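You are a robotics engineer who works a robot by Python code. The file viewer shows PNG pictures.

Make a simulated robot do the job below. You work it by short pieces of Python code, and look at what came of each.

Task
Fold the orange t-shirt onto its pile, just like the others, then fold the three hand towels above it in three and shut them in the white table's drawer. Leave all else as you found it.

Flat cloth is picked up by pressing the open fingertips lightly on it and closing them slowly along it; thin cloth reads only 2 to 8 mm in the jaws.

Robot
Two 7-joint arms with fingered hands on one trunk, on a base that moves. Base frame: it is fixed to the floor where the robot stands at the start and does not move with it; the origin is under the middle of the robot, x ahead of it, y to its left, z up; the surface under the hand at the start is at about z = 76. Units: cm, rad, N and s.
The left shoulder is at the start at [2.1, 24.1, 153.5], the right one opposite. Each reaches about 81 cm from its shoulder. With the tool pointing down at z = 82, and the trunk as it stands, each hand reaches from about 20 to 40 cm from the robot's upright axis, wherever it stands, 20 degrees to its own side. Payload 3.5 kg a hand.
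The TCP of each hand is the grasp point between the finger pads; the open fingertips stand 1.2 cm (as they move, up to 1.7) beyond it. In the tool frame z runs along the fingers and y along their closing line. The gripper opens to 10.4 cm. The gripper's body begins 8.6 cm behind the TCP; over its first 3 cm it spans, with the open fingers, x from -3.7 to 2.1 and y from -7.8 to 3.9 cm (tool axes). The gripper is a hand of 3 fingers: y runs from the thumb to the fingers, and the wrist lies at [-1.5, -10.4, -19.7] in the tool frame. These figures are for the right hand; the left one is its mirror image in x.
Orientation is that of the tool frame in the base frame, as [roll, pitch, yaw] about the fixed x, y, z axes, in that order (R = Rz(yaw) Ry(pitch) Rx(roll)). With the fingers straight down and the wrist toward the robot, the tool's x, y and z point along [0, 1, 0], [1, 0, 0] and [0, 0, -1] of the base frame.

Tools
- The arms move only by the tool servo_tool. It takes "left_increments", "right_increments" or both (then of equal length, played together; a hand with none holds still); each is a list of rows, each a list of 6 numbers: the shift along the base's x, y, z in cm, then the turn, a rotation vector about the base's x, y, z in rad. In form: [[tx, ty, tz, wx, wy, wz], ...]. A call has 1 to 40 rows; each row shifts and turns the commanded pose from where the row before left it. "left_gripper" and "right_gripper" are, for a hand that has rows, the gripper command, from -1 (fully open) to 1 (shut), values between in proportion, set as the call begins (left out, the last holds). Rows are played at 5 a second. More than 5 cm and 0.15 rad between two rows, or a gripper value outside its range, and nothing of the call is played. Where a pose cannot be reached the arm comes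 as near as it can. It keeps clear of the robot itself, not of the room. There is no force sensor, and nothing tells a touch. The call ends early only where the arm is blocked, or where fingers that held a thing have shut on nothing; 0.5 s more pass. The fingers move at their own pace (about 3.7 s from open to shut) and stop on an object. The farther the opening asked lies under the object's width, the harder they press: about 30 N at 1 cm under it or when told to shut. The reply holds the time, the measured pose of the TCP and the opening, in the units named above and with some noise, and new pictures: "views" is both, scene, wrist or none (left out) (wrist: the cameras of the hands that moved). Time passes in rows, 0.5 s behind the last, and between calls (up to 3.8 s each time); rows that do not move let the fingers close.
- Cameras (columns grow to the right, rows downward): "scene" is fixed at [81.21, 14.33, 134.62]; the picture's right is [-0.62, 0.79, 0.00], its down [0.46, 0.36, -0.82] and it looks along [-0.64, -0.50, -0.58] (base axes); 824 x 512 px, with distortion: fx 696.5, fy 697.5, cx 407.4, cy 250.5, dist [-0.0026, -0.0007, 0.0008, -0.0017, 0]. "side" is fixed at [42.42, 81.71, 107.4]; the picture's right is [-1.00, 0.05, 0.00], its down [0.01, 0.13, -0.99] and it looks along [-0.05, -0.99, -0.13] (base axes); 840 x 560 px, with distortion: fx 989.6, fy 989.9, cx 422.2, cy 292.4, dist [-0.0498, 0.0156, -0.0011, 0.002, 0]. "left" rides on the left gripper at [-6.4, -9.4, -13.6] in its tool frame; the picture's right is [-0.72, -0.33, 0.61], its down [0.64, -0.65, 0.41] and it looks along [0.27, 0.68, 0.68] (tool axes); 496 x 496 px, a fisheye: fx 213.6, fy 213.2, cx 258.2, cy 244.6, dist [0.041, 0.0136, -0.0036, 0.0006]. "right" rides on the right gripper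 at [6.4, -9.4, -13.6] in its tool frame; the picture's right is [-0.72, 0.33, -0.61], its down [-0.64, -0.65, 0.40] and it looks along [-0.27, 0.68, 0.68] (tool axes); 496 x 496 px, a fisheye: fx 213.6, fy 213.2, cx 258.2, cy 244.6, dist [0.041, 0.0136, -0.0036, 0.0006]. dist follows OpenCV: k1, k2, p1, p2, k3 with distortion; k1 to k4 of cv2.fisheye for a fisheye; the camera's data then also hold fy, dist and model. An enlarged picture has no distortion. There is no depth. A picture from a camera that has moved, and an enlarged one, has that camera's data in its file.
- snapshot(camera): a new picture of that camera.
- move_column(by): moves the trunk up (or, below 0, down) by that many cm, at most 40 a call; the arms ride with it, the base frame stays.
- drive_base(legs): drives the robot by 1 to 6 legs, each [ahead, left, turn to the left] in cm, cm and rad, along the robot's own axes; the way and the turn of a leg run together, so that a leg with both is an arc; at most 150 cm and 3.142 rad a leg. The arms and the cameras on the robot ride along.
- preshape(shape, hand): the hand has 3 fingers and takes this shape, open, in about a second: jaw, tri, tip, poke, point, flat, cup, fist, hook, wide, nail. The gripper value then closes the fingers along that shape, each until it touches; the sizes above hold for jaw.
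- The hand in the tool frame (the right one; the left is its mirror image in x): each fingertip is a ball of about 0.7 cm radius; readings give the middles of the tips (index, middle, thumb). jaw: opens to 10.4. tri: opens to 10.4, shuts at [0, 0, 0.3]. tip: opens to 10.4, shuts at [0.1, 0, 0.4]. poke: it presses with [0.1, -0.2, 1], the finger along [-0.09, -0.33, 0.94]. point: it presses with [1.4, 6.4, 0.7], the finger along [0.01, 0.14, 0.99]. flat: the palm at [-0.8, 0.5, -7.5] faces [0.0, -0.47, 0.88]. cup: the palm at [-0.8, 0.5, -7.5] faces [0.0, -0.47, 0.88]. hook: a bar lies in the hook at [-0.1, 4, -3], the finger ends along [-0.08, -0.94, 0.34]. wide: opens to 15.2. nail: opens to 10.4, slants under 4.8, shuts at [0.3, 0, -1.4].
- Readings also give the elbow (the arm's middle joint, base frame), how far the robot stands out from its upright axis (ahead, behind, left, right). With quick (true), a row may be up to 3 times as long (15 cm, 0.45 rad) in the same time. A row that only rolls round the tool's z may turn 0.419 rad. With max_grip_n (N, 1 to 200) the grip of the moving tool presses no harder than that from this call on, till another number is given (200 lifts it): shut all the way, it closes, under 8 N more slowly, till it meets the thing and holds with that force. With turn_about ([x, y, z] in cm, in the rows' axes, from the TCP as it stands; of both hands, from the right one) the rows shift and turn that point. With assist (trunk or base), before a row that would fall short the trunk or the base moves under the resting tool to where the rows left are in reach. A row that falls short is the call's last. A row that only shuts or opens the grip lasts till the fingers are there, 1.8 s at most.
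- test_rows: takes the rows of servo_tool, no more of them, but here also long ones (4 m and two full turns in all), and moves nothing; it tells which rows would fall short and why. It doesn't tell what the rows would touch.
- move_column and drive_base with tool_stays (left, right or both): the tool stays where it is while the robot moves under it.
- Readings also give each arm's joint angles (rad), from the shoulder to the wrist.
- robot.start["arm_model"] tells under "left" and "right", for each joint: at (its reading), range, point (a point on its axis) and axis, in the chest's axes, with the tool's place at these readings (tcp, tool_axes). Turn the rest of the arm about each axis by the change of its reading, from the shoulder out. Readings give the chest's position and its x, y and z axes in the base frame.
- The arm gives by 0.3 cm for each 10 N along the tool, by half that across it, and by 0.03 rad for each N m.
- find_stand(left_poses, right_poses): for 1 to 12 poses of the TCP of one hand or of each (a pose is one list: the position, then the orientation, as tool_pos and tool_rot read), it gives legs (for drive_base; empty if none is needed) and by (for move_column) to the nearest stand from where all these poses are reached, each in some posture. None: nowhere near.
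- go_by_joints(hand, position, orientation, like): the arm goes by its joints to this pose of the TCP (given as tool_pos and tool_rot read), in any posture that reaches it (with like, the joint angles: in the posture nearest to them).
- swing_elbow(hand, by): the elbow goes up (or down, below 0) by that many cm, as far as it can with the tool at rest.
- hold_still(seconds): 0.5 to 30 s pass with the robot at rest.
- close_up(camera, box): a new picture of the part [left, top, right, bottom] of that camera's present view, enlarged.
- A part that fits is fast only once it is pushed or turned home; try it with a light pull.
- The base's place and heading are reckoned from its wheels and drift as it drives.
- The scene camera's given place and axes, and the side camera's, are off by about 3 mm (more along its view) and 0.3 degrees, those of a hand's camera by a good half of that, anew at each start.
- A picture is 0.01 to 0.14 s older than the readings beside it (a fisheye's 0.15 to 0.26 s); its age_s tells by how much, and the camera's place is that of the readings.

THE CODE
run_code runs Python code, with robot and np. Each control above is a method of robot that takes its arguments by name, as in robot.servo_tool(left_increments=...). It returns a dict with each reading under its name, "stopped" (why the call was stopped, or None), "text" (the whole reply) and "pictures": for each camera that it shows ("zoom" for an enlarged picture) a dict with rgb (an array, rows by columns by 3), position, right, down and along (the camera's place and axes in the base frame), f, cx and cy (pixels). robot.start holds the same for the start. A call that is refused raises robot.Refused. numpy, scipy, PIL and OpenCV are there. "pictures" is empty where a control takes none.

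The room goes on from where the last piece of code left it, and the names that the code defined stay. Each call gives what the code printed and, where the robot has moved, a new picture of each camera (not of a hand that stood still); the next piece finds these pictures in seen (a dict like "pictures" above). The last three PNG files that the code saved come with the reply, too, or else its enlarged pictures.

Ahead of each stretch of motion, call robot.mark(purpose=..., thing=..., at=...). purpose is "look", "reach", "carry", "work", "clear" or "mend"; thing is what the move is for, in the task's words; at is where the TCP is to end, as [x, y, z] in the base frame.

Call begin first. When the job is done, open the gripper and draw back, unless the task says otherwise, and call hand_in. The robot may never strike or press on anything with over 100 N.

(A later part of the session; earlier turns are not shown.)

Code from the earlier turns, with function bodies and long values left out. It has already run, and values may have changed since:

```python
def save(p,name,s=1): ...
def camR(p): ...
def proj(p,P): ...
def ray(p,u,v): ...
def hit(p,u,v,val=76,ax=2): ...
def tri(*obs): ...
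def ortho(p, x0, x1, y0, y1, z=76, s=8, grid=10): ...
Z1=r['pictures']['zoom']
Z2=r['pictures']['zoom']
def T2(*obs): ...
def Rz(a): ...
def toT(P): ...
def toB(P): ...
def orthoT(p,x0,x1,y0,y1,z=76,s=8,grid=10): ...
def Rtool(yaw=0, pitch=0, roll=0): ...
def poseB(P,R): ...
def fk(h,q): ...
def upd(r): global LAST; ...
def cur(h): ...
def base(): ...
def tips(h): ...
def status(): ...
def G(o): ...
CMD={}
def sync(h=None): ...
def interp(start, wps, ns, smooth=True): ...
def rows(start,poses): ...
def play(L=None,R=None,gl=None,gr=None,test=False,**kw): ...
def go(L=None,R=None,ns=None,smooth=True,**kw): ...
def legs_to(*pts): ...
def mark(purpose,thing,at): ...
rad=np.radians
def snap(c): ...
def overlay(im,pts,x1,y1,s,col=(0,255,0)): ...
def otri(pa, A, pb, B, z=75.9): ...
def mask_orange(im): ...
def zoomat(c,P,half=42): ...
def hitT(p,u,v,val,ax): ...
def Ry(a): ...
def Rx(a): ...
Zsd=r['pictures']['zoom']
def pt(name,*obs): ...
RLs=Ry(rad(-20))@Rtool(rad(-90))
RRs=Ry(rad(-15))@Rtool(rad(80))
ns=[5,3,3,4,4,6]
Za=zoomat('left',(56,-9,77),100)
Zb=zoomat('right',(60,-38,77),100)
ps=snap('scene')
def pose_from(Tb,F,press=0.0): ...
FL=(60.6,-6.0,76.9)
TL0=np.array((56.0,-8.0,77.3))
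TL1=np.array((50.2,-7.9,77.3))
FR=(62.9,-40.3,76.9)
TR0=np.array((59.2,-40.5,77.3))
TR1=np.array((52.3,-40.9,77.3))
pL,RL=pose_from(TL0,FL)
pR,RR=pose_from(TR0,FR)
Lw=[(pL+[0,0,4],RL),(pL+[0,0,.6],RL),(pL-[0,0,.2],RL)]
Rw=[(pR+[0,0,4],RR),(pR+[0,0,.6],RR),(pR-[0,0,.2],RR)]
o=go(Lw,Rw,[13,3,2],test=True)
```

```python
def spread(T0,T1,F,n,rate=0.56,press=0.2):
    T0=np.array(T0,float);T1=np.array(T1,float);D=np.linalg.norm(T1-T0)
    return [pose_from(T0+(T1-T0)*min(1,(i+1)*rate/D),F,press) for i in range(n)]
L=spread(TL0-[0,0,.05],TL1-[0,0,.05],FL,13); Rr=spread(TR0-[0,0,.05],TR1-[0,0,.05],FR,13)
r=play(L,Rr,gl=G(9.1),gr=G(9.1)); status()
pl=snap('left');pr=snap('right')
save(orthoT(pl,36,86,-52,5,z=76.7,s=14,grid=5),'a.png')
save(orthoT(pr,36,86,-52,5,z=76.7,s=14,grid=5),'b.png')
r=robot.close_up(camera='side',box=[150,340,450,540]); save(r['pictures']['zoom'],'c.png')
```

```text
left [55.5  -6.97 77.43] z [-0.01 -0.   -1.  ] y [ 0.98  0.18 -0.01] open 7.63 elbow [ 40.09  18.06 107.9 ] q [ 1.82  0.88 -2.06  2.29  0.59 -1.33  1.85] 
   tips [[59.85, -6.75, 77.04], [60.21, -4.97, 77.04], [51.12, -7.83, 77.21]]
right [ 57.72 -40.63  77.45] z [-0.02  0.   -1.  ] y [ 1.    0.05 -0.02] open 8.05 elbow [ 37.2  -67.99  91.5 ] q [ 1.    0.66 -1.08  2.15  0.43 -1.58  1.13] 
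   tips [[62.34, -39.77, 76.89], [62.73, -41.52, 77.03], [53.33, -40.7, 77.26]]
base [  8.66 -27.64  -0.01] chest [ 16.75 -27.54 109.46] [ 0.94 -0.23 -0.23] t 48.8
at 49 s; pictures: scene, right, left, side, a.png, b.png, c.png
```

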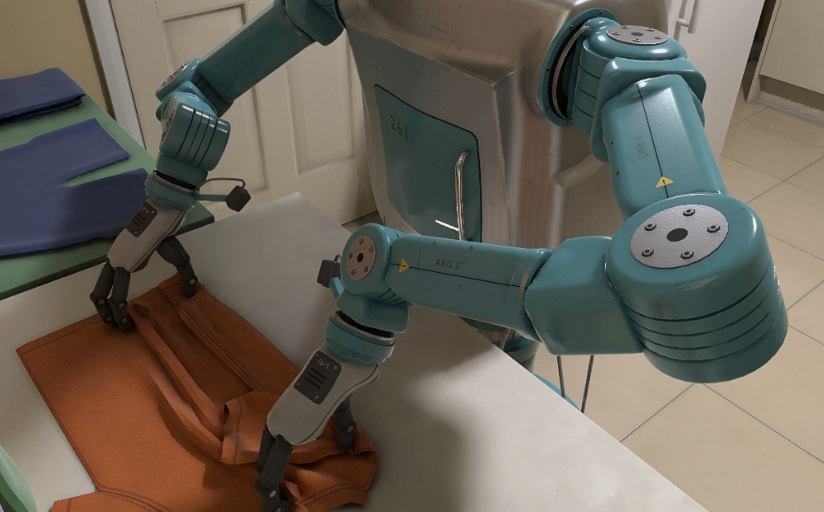

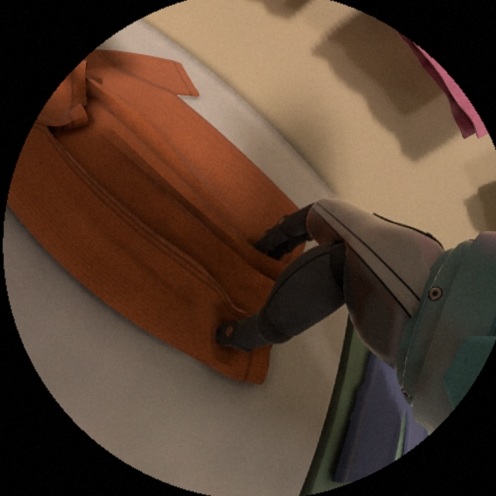

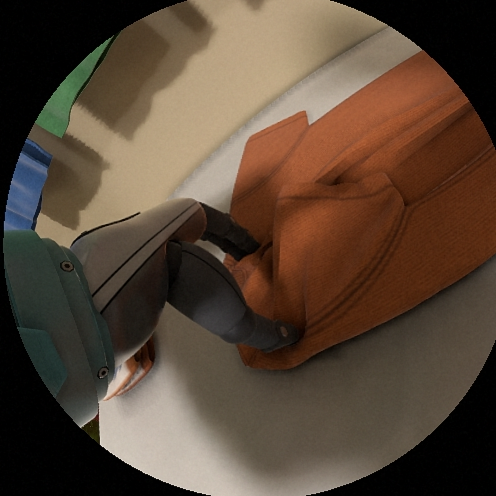

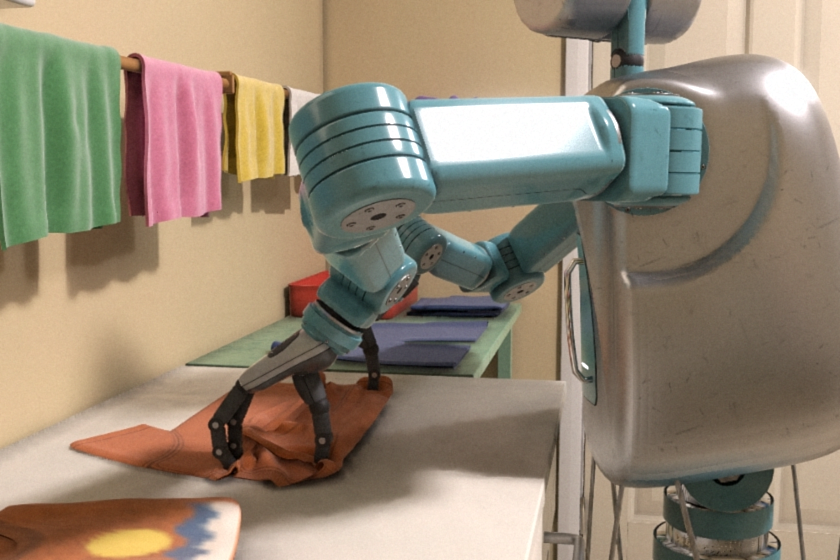

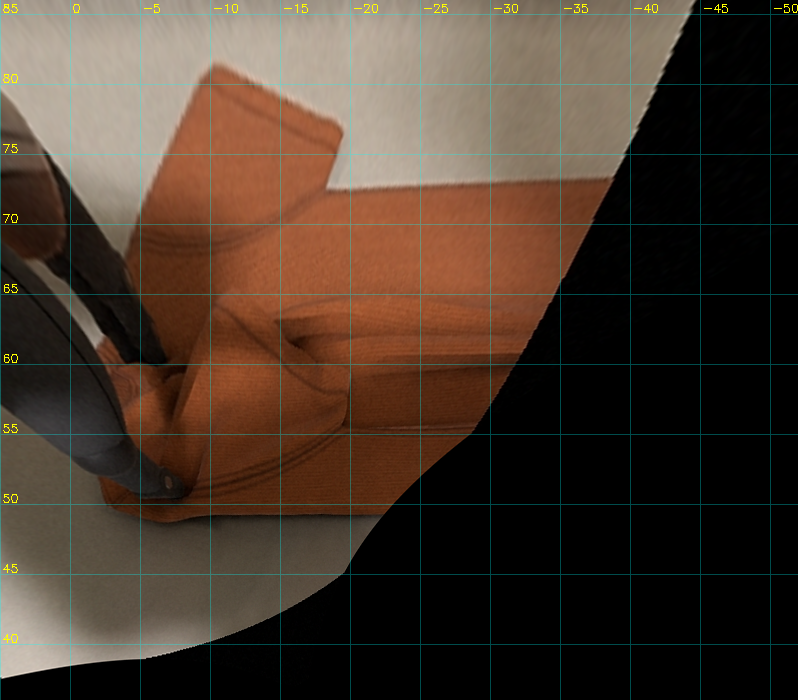

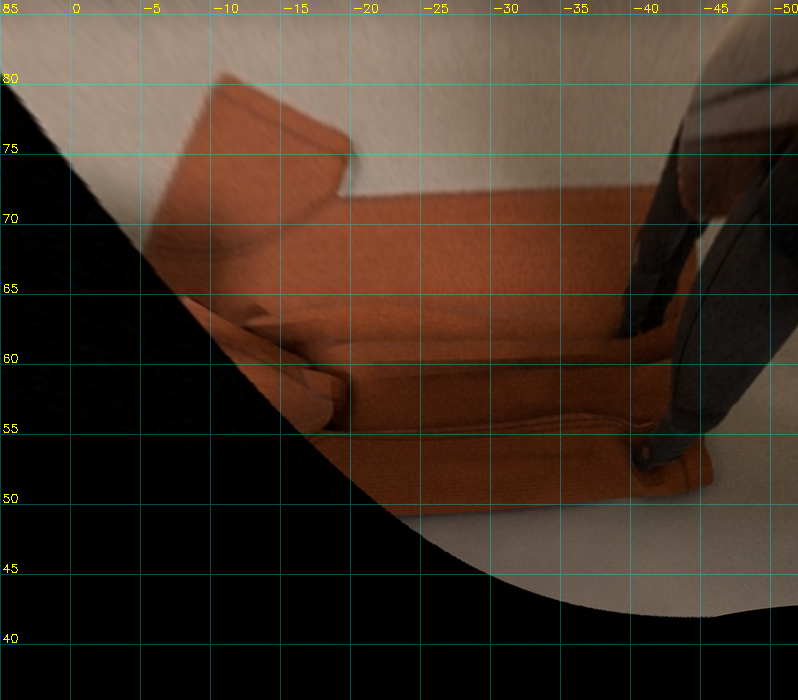

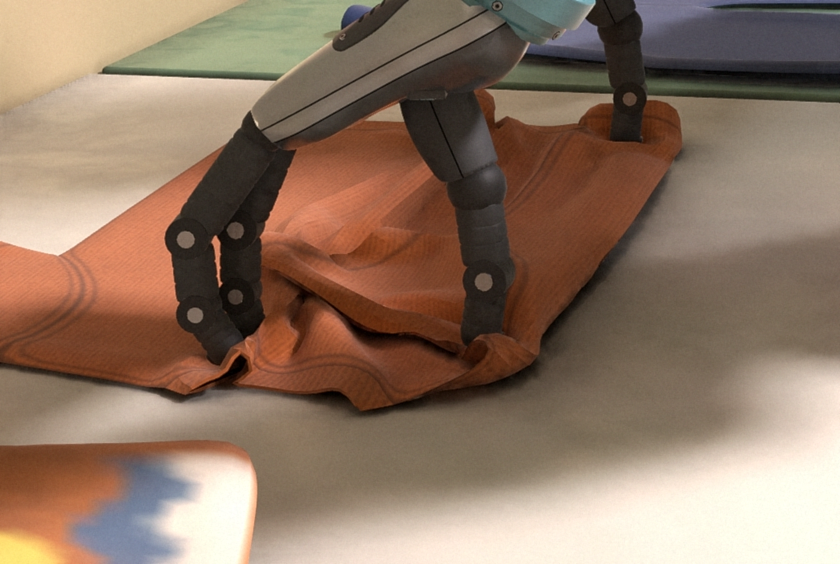

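```python
r=robot.close_up(camera='scene',box=[60,250,460,512]); save(r['pictures']['zoom'],'a.png',1.3)
save(zoomat('left',(56,-10,77),110),'b.png',1.8); save(zoomat('right',(57,-37,77),110),'c.png',1.8)
```

```text
at 49 s; pictures: a.png, b.png, c.png
```

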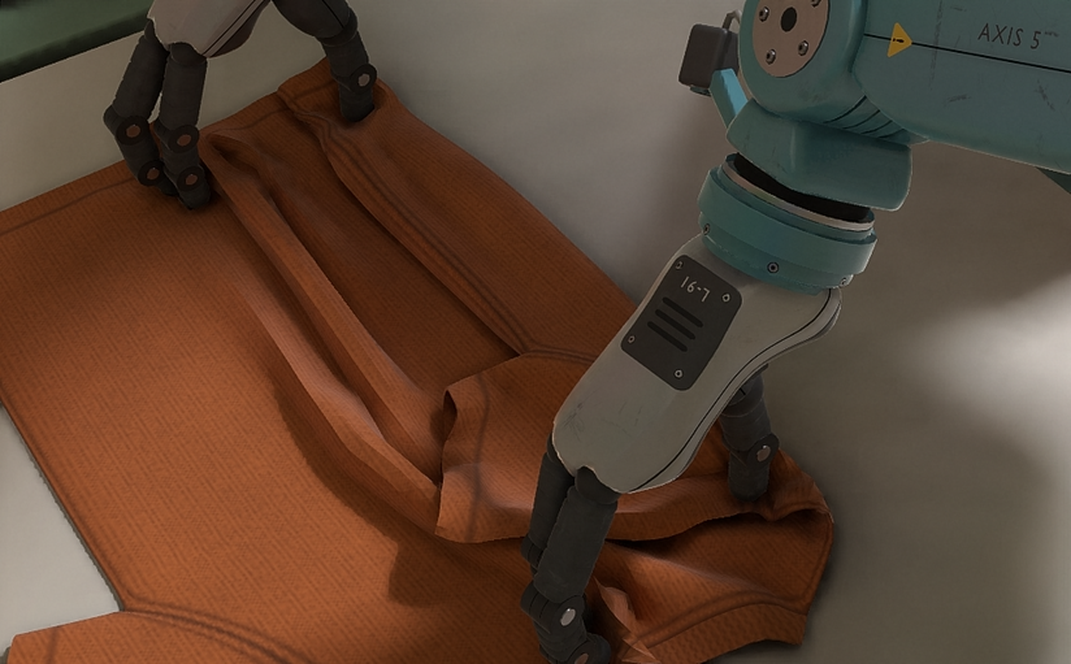

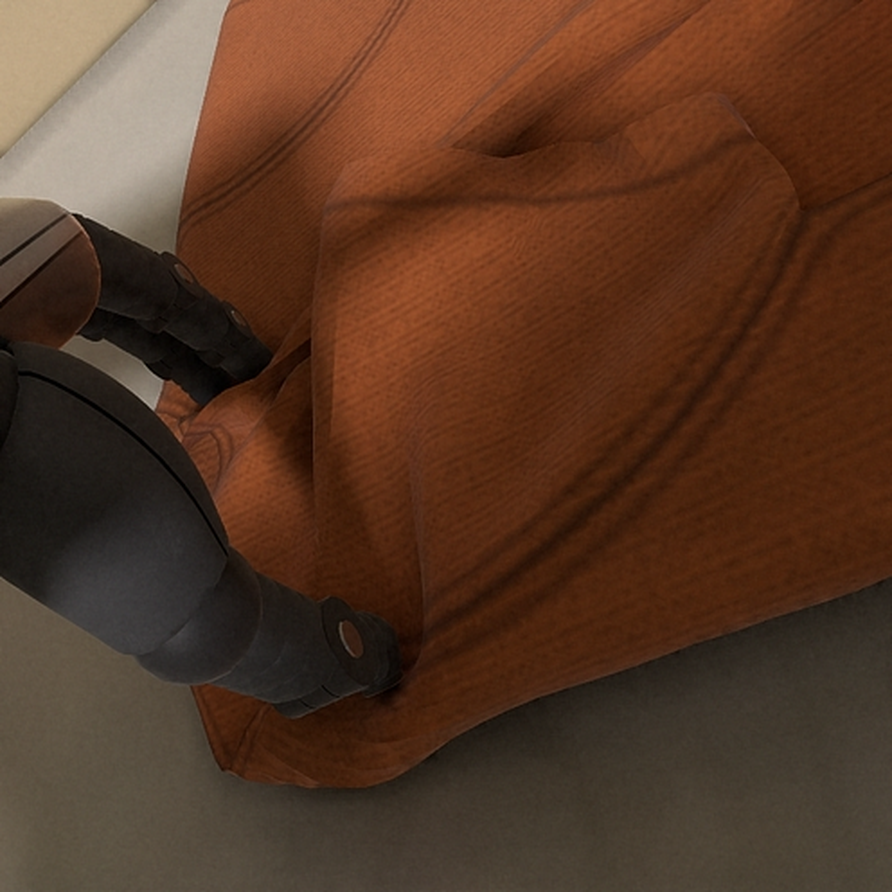

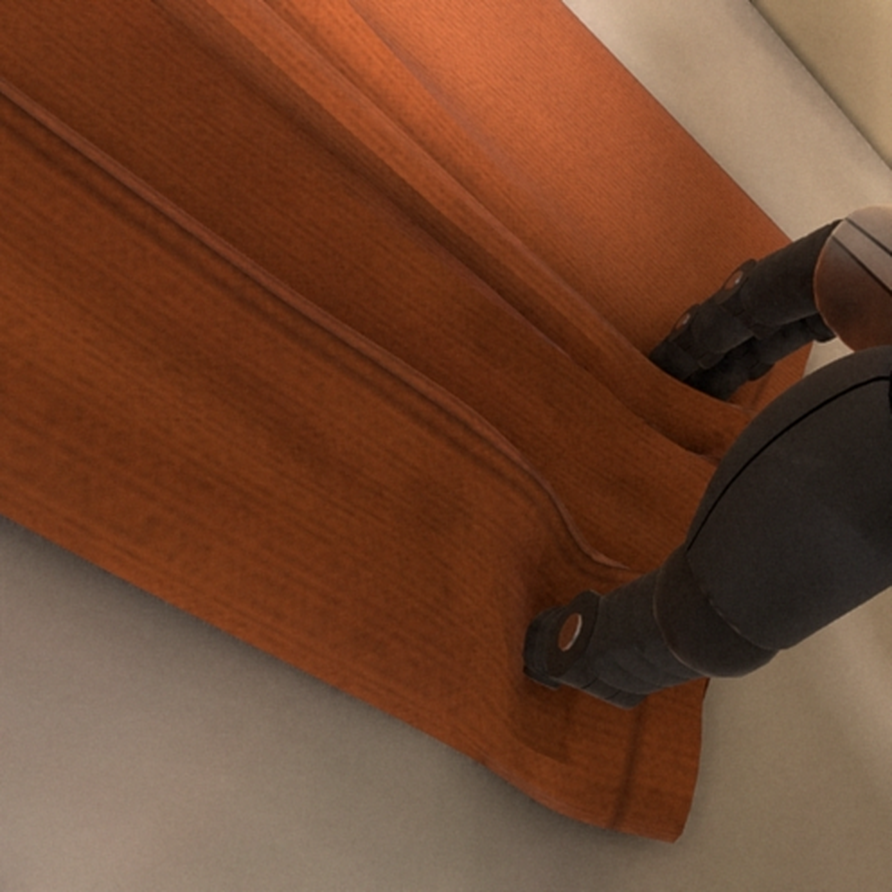

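```python
def thumb_pose(Tb,yaw,lift,d=10.6,press=0.2):
    Tb=np.array(Tb,float); h=np.sqrt(d*d-lift*lift)
    return pose_from(Tb,Tb+[h*np.cos(yaw),h*np.sin(yaw),lift],press)
Lw=[thumb_pose((50.6,-7.85,77.25),rad(10),2.2),thumb_pose((44.8,-7.6,77.25),rad(8),2.2)]
Rw=[thumb_pose((52.8,-40.8,77.25),rad(3),2.2),thumb_pose((45.8,-41.0,77.25),rad(3),2.2)]
o=go(Lw,Rw,[4,10],test=True)
if 'every row' in o['text']:
    r=go(Lw,Rw,[4,10]); status()
    pl=snap('left');pr=snap('right')
    save(orthoT(pl,36,86,-52,5,z=76.7,s=14,grid=5),'a.png')
    save(orthoT(pr,36,86,-52,5,z=76.7,s=14,grid=5),'b.png')
    r=robot.close_up(camera='side',box=[150,340,450,540]); save(r['pictures']['zoom'],'c.png')
```

```text
left hand would fall short: row 12, 13, 14 (row 12: joint 4 at its end (1 is at the shoulder); short by 0.4 cm and 0.0 rad; the last pose is in reach with the trunk moved by 5.0 cm; with assist the robot looks for a place from which the rows are in reach)
left fingertips at the last pose, as now bent (base frame): [[51.2, -19.3, 79.0], [51.9, -17.7, 79.2], [42.6, -18.0, 77.2]]
right fingertips at the last pose, as now bent (base frame): [[44.6, -51.8, 79.0], [44.6, -53.5, 79.1], [35.8, -50.6, 77.2]]
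at 49 s; pictures: scene, side
```

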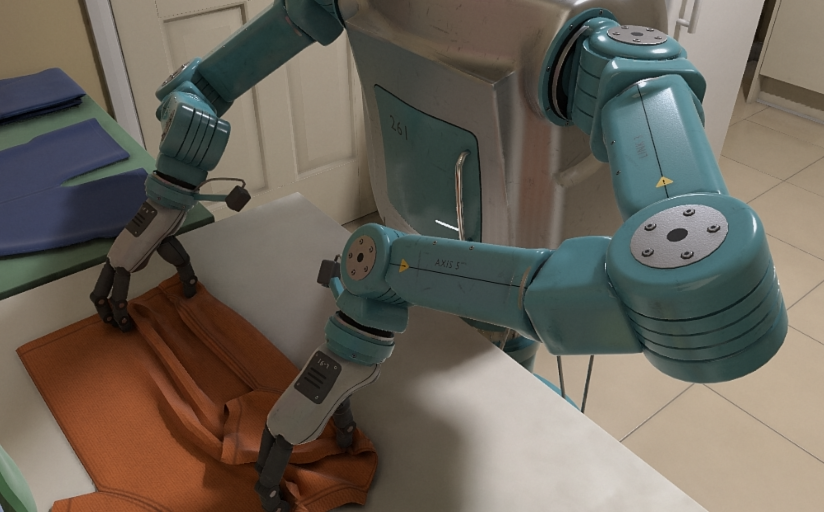

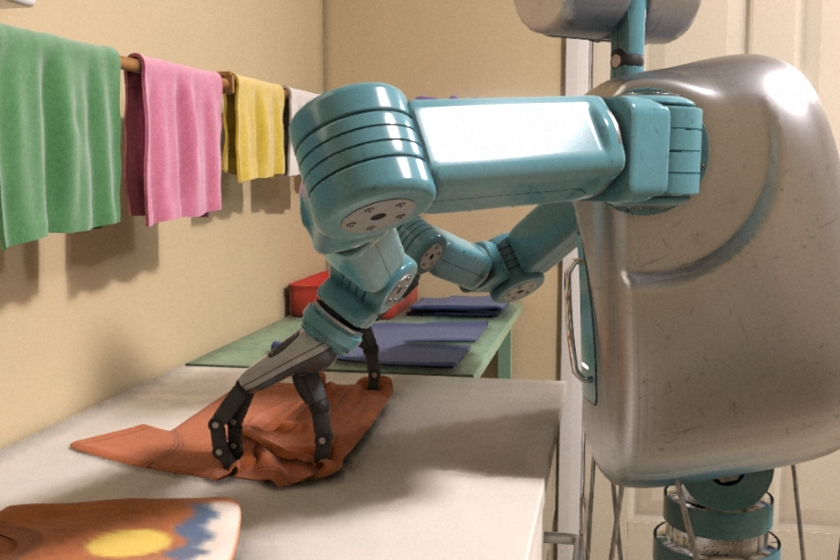

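```python
def looks(x0=36,x1=86,y0=-52,y1=5,z=76.7,box=[150,340,450,540],s=14):
    global pl,pr,Zsd
    pl=snap('left');pr=snap('right')
    save(orthoT(pl,x0,x1,y0,y1,z=z,s=s,grid=5),'a.png')
    save(orthoT(pr,x0,x1,y0,y1,z=z,s=s,grid=5),'b.png')
    Zsd=robot.close_up(camera='side',box=box)['pictures']['zoom']; save(Zsd,'c.png')
Lw=[thumb_pose((50.6,-7.85,77.25),rad(10),2.0),thumb_pose((46.2,-7.6,77.25),rad(12),1.8)]
Rw=[thumb_pose((52.8,-40.8,77.25),rad(3),2.0),thumb_pose((47.3,-41.0,77.25),rad(3),1.8)]
o=go(Lw,Rw,[4,9],test=True)
if 'every row' in o['text']:
    r=go(Lw,Rw,[4,9]); status(); looks()
```

```text
left hand would fall short: row 13 (row 13: joint 4 at its end (1 is at the shoulder); short by 0.3 cm and 0.0 rad; the last pose is in reach with the trunk moved by 5.0 cm; with assist the robot looks for a place from which the rows are in reach)
left fingertips at the last pose, as now bent (base frame): [[52.7, -19.0, 78.7], [53.3, -17.3, 78.8], [44.0, -18.3, 77.2]]
right fingertips at the last pose, as now bent (base frame): [[46.1, -52.1, 78.6], [46.2, -53.9, 78.7], [37.3, -51.0, 77.2]]
at 49 s; pictures: scene, side
```

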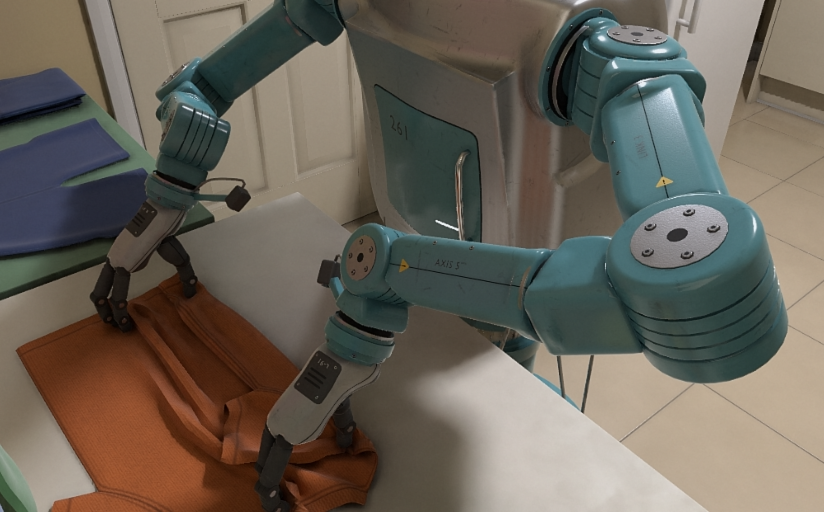

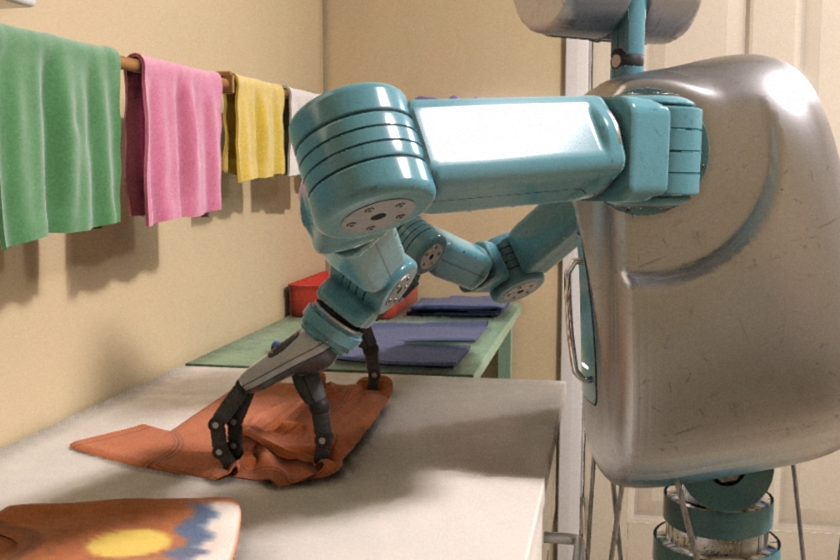

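```python
Lw=[thumb_pose((50.6,-7.85,77.25),rad(12),2.0),thumb_pose((46.0,-7.6,77.25),rad(28),1.8)]
Rw=[thumb_pose((52.8,-40.8,77.25),rad(3),2.0),thumb_pose((47.0,-41.0,77.25),rad(3),1.8)]
o=go(Lw,Rw,[4,9],test=True)
if 'every row' in o['text']:
    r=go(Lw,Rw,[4,9]); status(); looks()
```

```text
every row is in reach
left fingertips at the last pose, as now bent (base frame): [[52.4, -16.3, 78.7], [52.5, -14.5, 78.8], [43.8, -18.0, 77.2]]
right fingertips at the last pose, as now bent (base frame): [[45.9, -52.1, 78.6], [45.9, -53.8, 78.7], [37.0, -50.9, 77.2]]
left [50.54 -5.16 78.31] z [ 0.15  0.08 -0.98] y [0.87 0.46 0.18] open 8.75 elbow [ 41.48  16.13 104.3 ] q [ 1.67  0.79 -2.06  2.5   0.41 -1.87  2.28] 
   tips [[55.5, -3.23, 78.84], [54.58, -1.68, 78.79], [45.96, -7.6, 77.12]]
right [ 52.21 -40.72  78.38] z [ 0.17  0.01 -0.98] y [0.98 0.05 0.17] open 8.96 elbow [ 33.54 -69.9   90.  ] q [ 0.86  0.74 -1.19  2.45  0.08 -1.65  1.26] 
   tips [[57.49, -39.8, 78.98], [57.42, -41.54, 78.92], [46.94, -40.94, 77.13]]
base [  8.66 -27.64  -0.01] chest [ 16.81 -27.54 109.42] [ 0.94 -0.23 -0.23] t 52.0
at 52 s; pictures: scene, right, left, side, a.png, b.png, c.png
```

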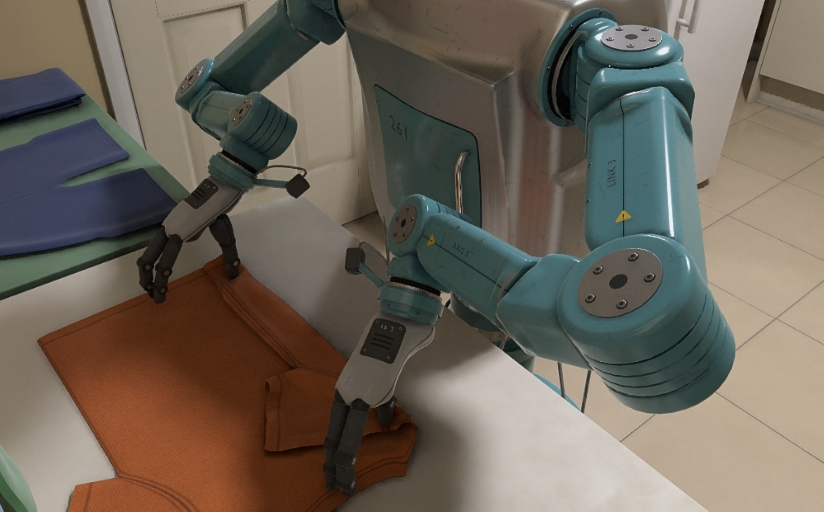

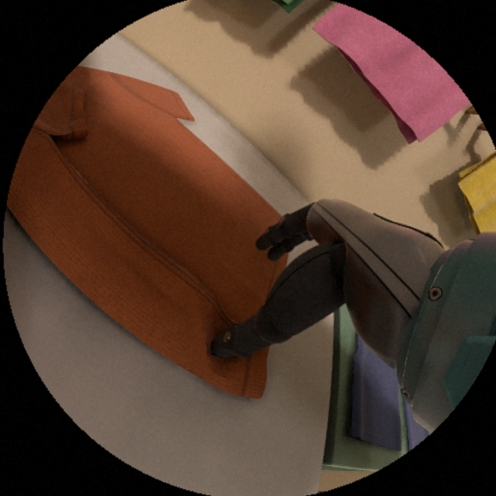

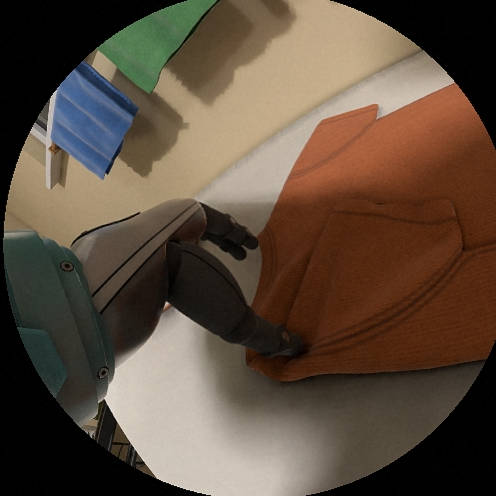

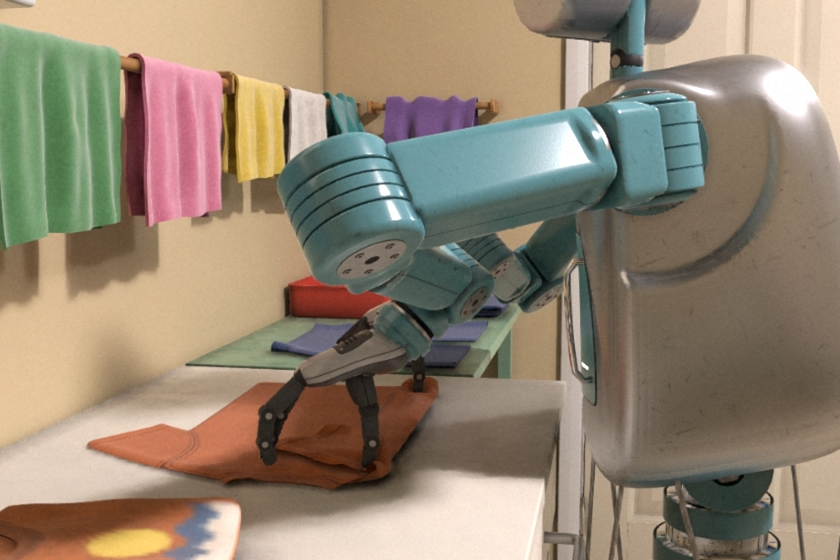

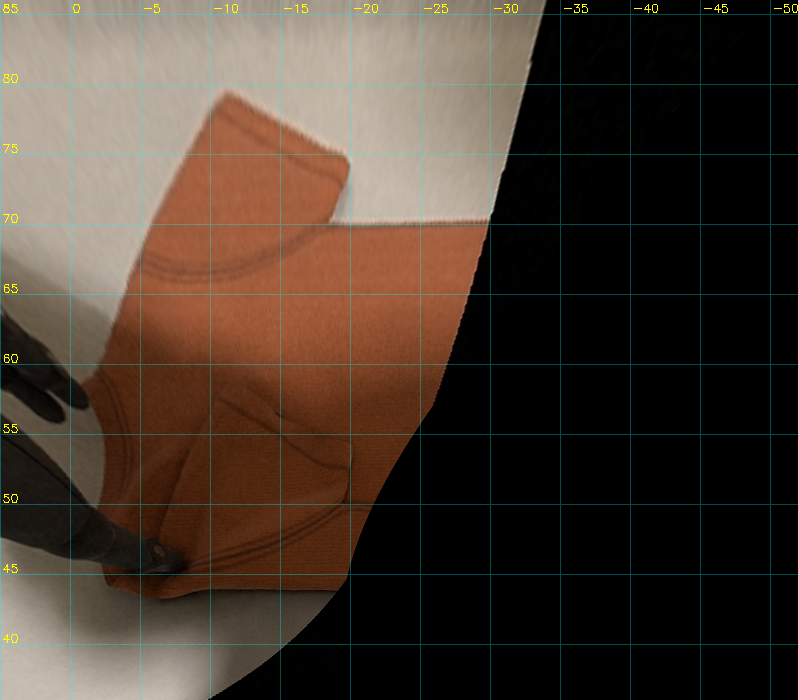

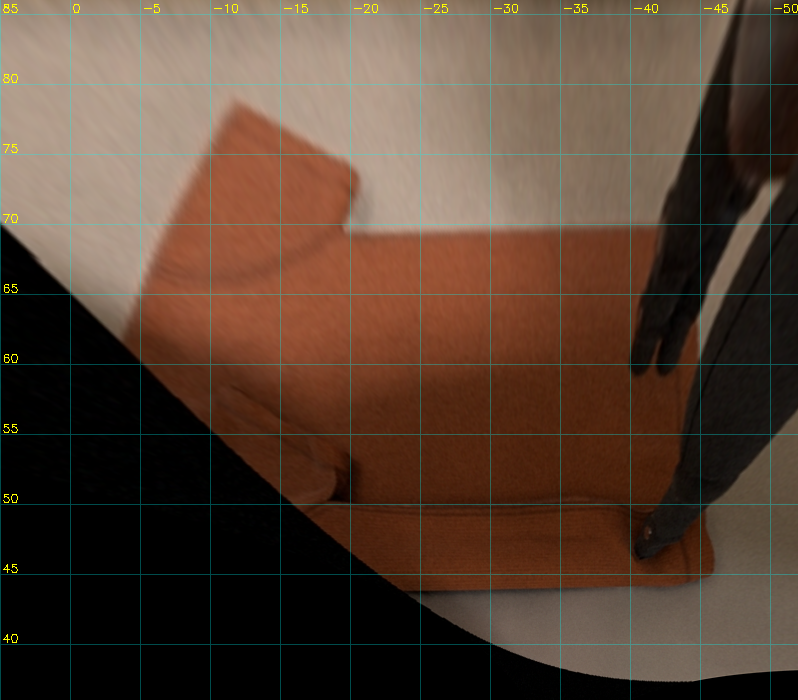

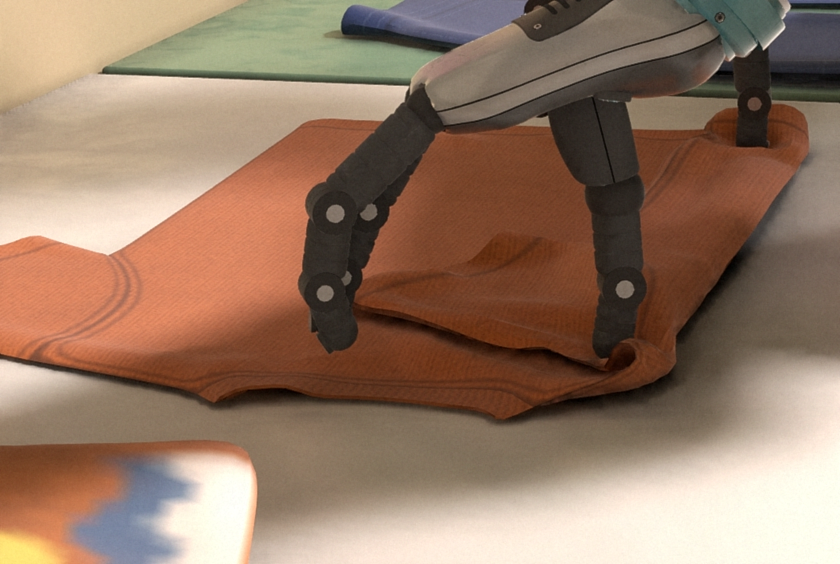

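```python
mark('reach','orange t-shirt',(75,-14.7,77.3))
Lw=[(CMD['left'][0]+[1.5,0,4.5],None),((74.6,-14.6,82),Rtool(rad(-27)))]
Rw=[(CMD['right'][0]+[1.5,0,4.5],None),((68.7,-41.8,82),Rtool(rad(0)))]
o=go(Lw,Rw,[3,10],test=True)
if 'every row' in o['text']:
    r=go(Lw,Rw,[3,10],gl=G(3.0),gr=G(2.6)); status()
    pl=snap('left');pr=snap('right');ps=snap('scene')
    save(np.hstack([overlay(orthoT(pl,62,84,-26,-4,z=76.2,s=26,grid=2),tips('left'),84,-4,26),overlay(orthoT(pr,56,78,-52,-30,z=76.2,s=26,grid=2),tips('right'),78,-30,26)]),'a.png')
    save(orthoT(ps,36,86,-52,5,z=76.5,s=14,grid=5),'b.png')
    save(orthoT(pr,36,86,-52,5,z=76.5,s=14,grid=5),'c.png')
```

```text
left hand would fall short: row 1, 2 (row 1: joint 4 at its end (1 is at the shoulder); short by 0.7 cm and 0.0 rad; another posture of the arm reaches the last pose; with assist the robot looks for a place from which the rows are in reach)
left fingertips at the last pose, as now bent (base frame): [[72.8, -35.5, 81.6], [73.8, -34.1, 81.6], [65.1, -28.1, 81.7]]
right fingertips at the last pose, as now bent (base frame): [[62.4, -57.4, 81.5], [61.9, -59.0, 81.5], [51.8, -55.5, 81.6]]
at 52 s; pictures: scene, side
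```

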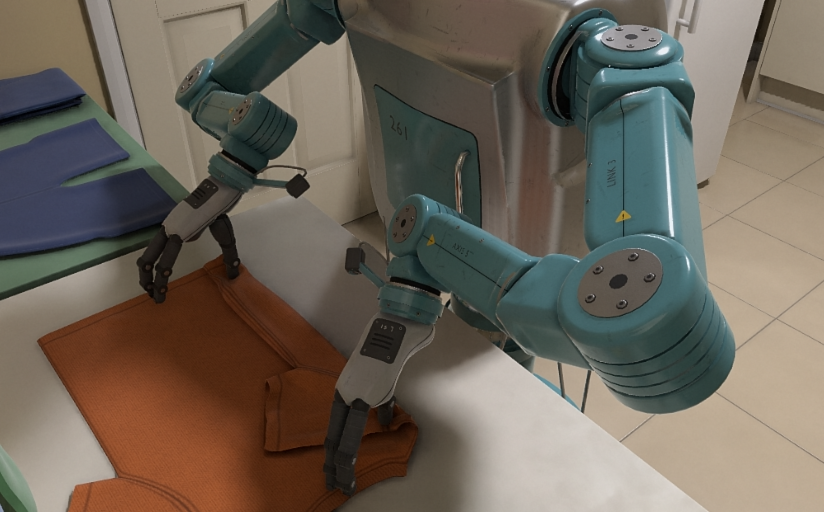

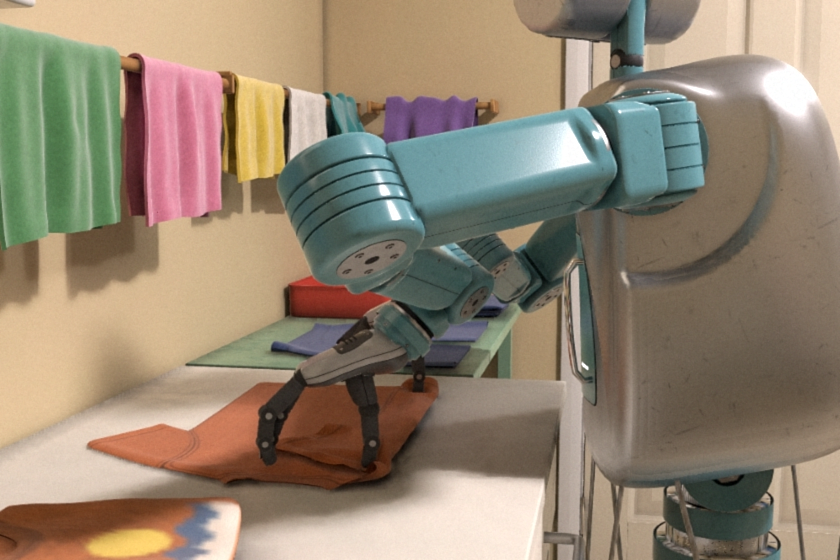

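```python
Lw=[(CMD['left'][0]+[1.5,0,3.5],Rtool(rad(26),rad(-3))),((74.6,-14.6,82),Rtool(rad(-27)))]
Rw=[(CMD['right'][0]+[1.5,0,3.5],Rtool(rad(3),rad(-3))),((68.7,-41.8,82),Rtool(rad(0)))]
o=go(Lw,Rw,[3,10],test=True)
if 'every row' in o['text']:
    r=go(Lw,Rw,[3,10],gl=G(3.0),gr=G(2.6)); status()
    pl=snap('left');pr=snap('right');ps=snap('scene')
    save(np.hstack([overlay(orthoT(pl,62,84,-26,-4,z=76.2,s=26,grid=2),tips('left'),84,-4,26),overlay(orthoT(pr,56,78,-52,-30,z=76.2,s=26,grid=2),tips('right'),78,-30,26)]),'a.png')
    save(orthoT(ps,36,86,-52,5,z=76.5,s=14,grid=5),'b.png')
    save(orthoT(pr,36,86,-52,5,z=76.5,s=14,grid=5),'c.png')
```

```text
every row is in reach
left fingertips at the last pose, as now bent (base frame): [[72.8, -35.5, 81.6], [73.8, -34.1, 81.6], [65.1, -28.1, 81.7]]
right fingertips at the last pose, as now bent (base frame): [[62.4, -57.4, 81.5], [61.9, -59.0, 81.5], [51.8, -55.5, 81.7]]
left [ 74.55 -14.63  81.98] z [ 0. -0. -1.] y [ 0.89 -0.45  0.01] open 2.99 elbow [ 46.08   9.83 109.2 ] q [ 1.85  0.55 -1.89  1.41  1.3  -0.7   0.58] 
   tips [[76.24, -16.17, 81.58], [76.94, -14.66, 81.5], [72.55, -13.59, 81.69]]
right [ 68.71 -41.81  81.94] z [-0.  0. -1.] y [ 1. -0. -0.] open 2.54 elbow [ 41.74 -64.64  94.2 ] q [ 1.18  0.52 -0.97  1.77  0.54 -1.51  0.93] 
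   tips [[70.63, -41.24, 81.53], [70.7, -42.86, 81.5], [66.59, -41.8, 81.59]]
base [  8.66 -27.64  -0.  ] chest [ 16.8  -27.53 109.39] [ 0.94 -0.23 -0.23] t 55.3
at 55 s; pictures: scene, right, left, side, a.png, b.png, c.png
```

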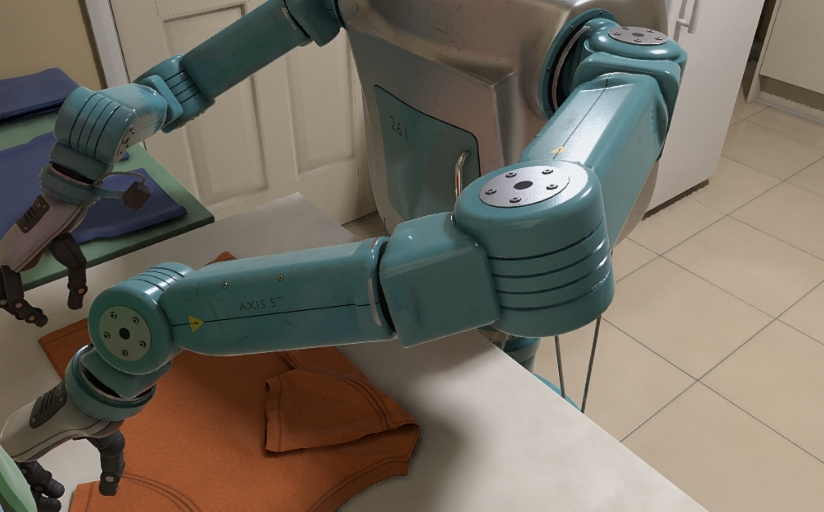

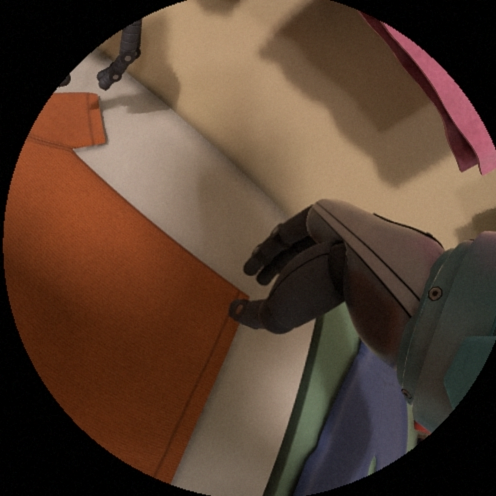

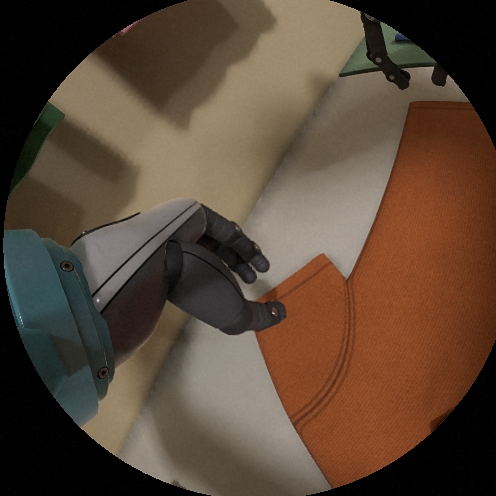

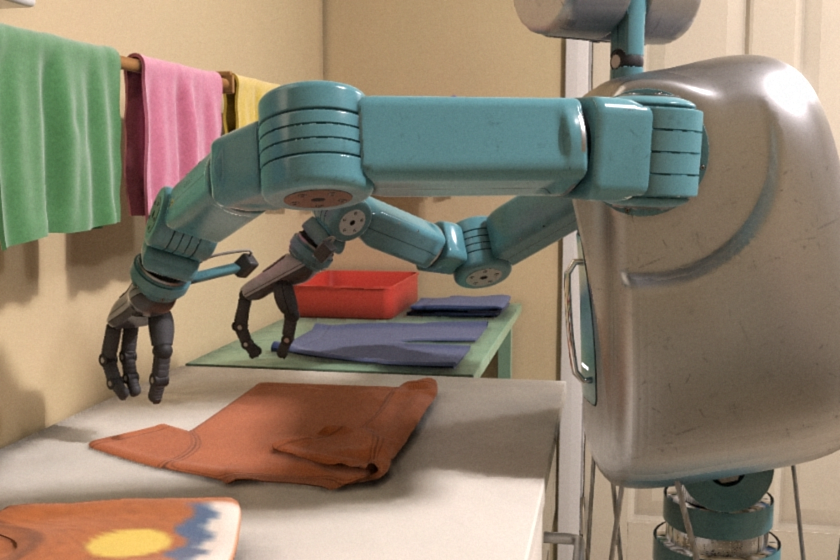

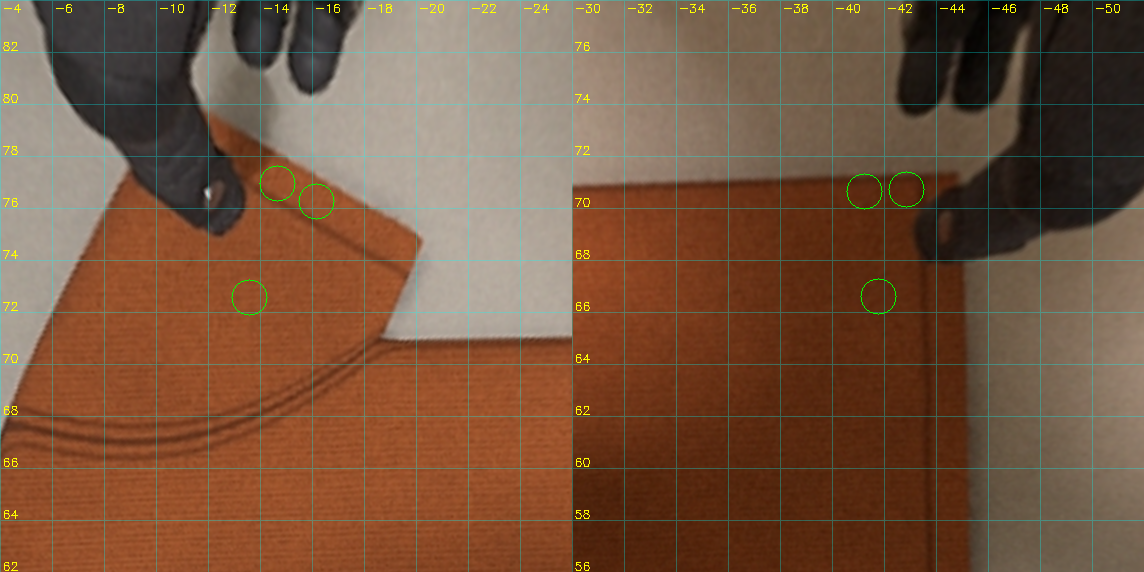

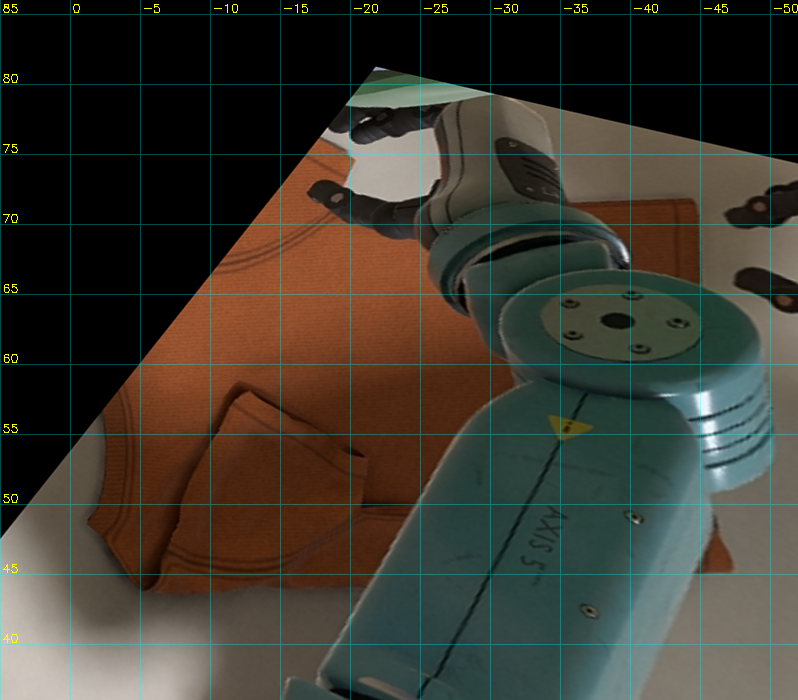

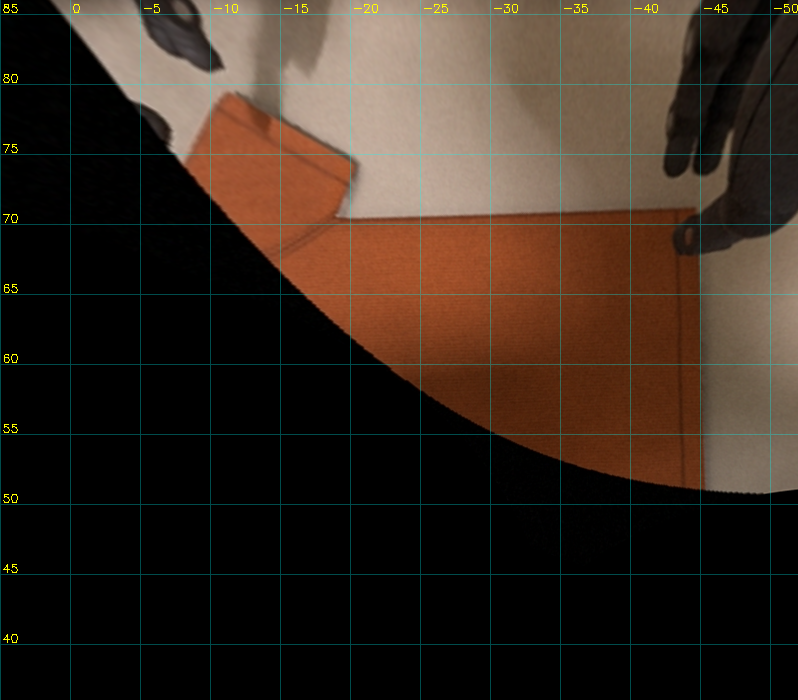

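```python
pL,RL=pose_from((74.06,-13.9,76.9),(78.0,-16.1,76.68),0.25); pR,RR=pose_from((68.0,-42.0,76.9),(72.1,-42.0,76.68),0.25)
r=go([(pL+[0,0,1.2],RL),(pL,RL)],[(pR+[0,0,1.2],RR),(pR,RR)],[3,3]); status(); print(pL,pR)
def closing(p,R,o,n,sgn=-1,rate=0.28):
    y=R[:,1].copy(); y[2]=0; y/=np.linalg.norm(y)
    return [(p+sgn*y*min(o/2-0.1,(i+1)*rate),R) for i in range(n)]
r=play(closing(pL,RL,3.0,9),closing(pR,RR,2.6,9),gl=1,gr=1); status()
save(zoomat('left',cur('left')[0],55),'a.png',1.5); save(zoomat('right',cur('right')[0],55),'b.png',1.5)
save(robot.close_up(camera='side',box=[70,340,320,507])['pictures']['zoom'],'c.png')
```

```text
left [ 76.06 -15.07  77.3 ] z [-0.02  0.01 -1.  ] y [ 0.87 -0.48 -0.02] open 3.04 elbow [ 47.     7.27 106.  ] q [ 1.73  0.46 -1.86  1.21  1.38 -0.65  0.41] 
   tips [[77.69, -16.66, 76.85], [78.44, -15.18, 76.77], [74.1, -13.96, 77.06]]
right [ 70.14 -42.    77.27] z [-0.03  0.   -1.  ] y [ 1.   -0.   -0.03] open 2.59 elbow [ 41.39 -63.59  92.8 ] q [ 1.13  0.48 -0.99  1.63  0.51 -1.4   0.89] 
   tips [[72.05, -41.44, 76.8], [72.12, -43.06, 76.78], [68.01, -42.0, 76.98]]
base [  8.66 -27.64  -0.01] chest [ 16.71 -27.54 109.41] [ 0.94 -0.23 -0.23] t 57.0
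[ 76.04 -15.    76.9 ] [ 70.06 -42.    76.9 ]
left [ 74.88 -14.36  77.31] z [-0.02  0.01 -1.  ] y [ 0.87 -0.48 -0.02] open 0.0 elbow [ 46.46   8.68 106.3 ] q [ 1.74  0.51 -1.87  1.3   1.32 -0.64  0.47] 
   tips [[74.87, -15.04, 76.88], [75.6, -13.53, 76.94], [74.08, -13.98, 76.95]]
right [ 68.99 -42.    77.34] z [-0.03  0.   -1.  ] y [ 1.   -0.   -0.03] open 0.0 elbow [ 40.95 -64.32  92.8 ] q [ 1.12  0.51 -1.    1.69  0.51 -1.41  0.92] 
   tips [[69.48, -41.22, 76.87], [69.09, -43.06, 77.02], [68.26, -41.99, 76.94]]
base [  8.66 -27.64  -0.  ] chest [ 16.71 -27.54 109.44] [ 0.94 -0.23 -0.23] t 59.4
at 60 s; pictures: scene, right, left, side, a.png, b.png, c.png
```

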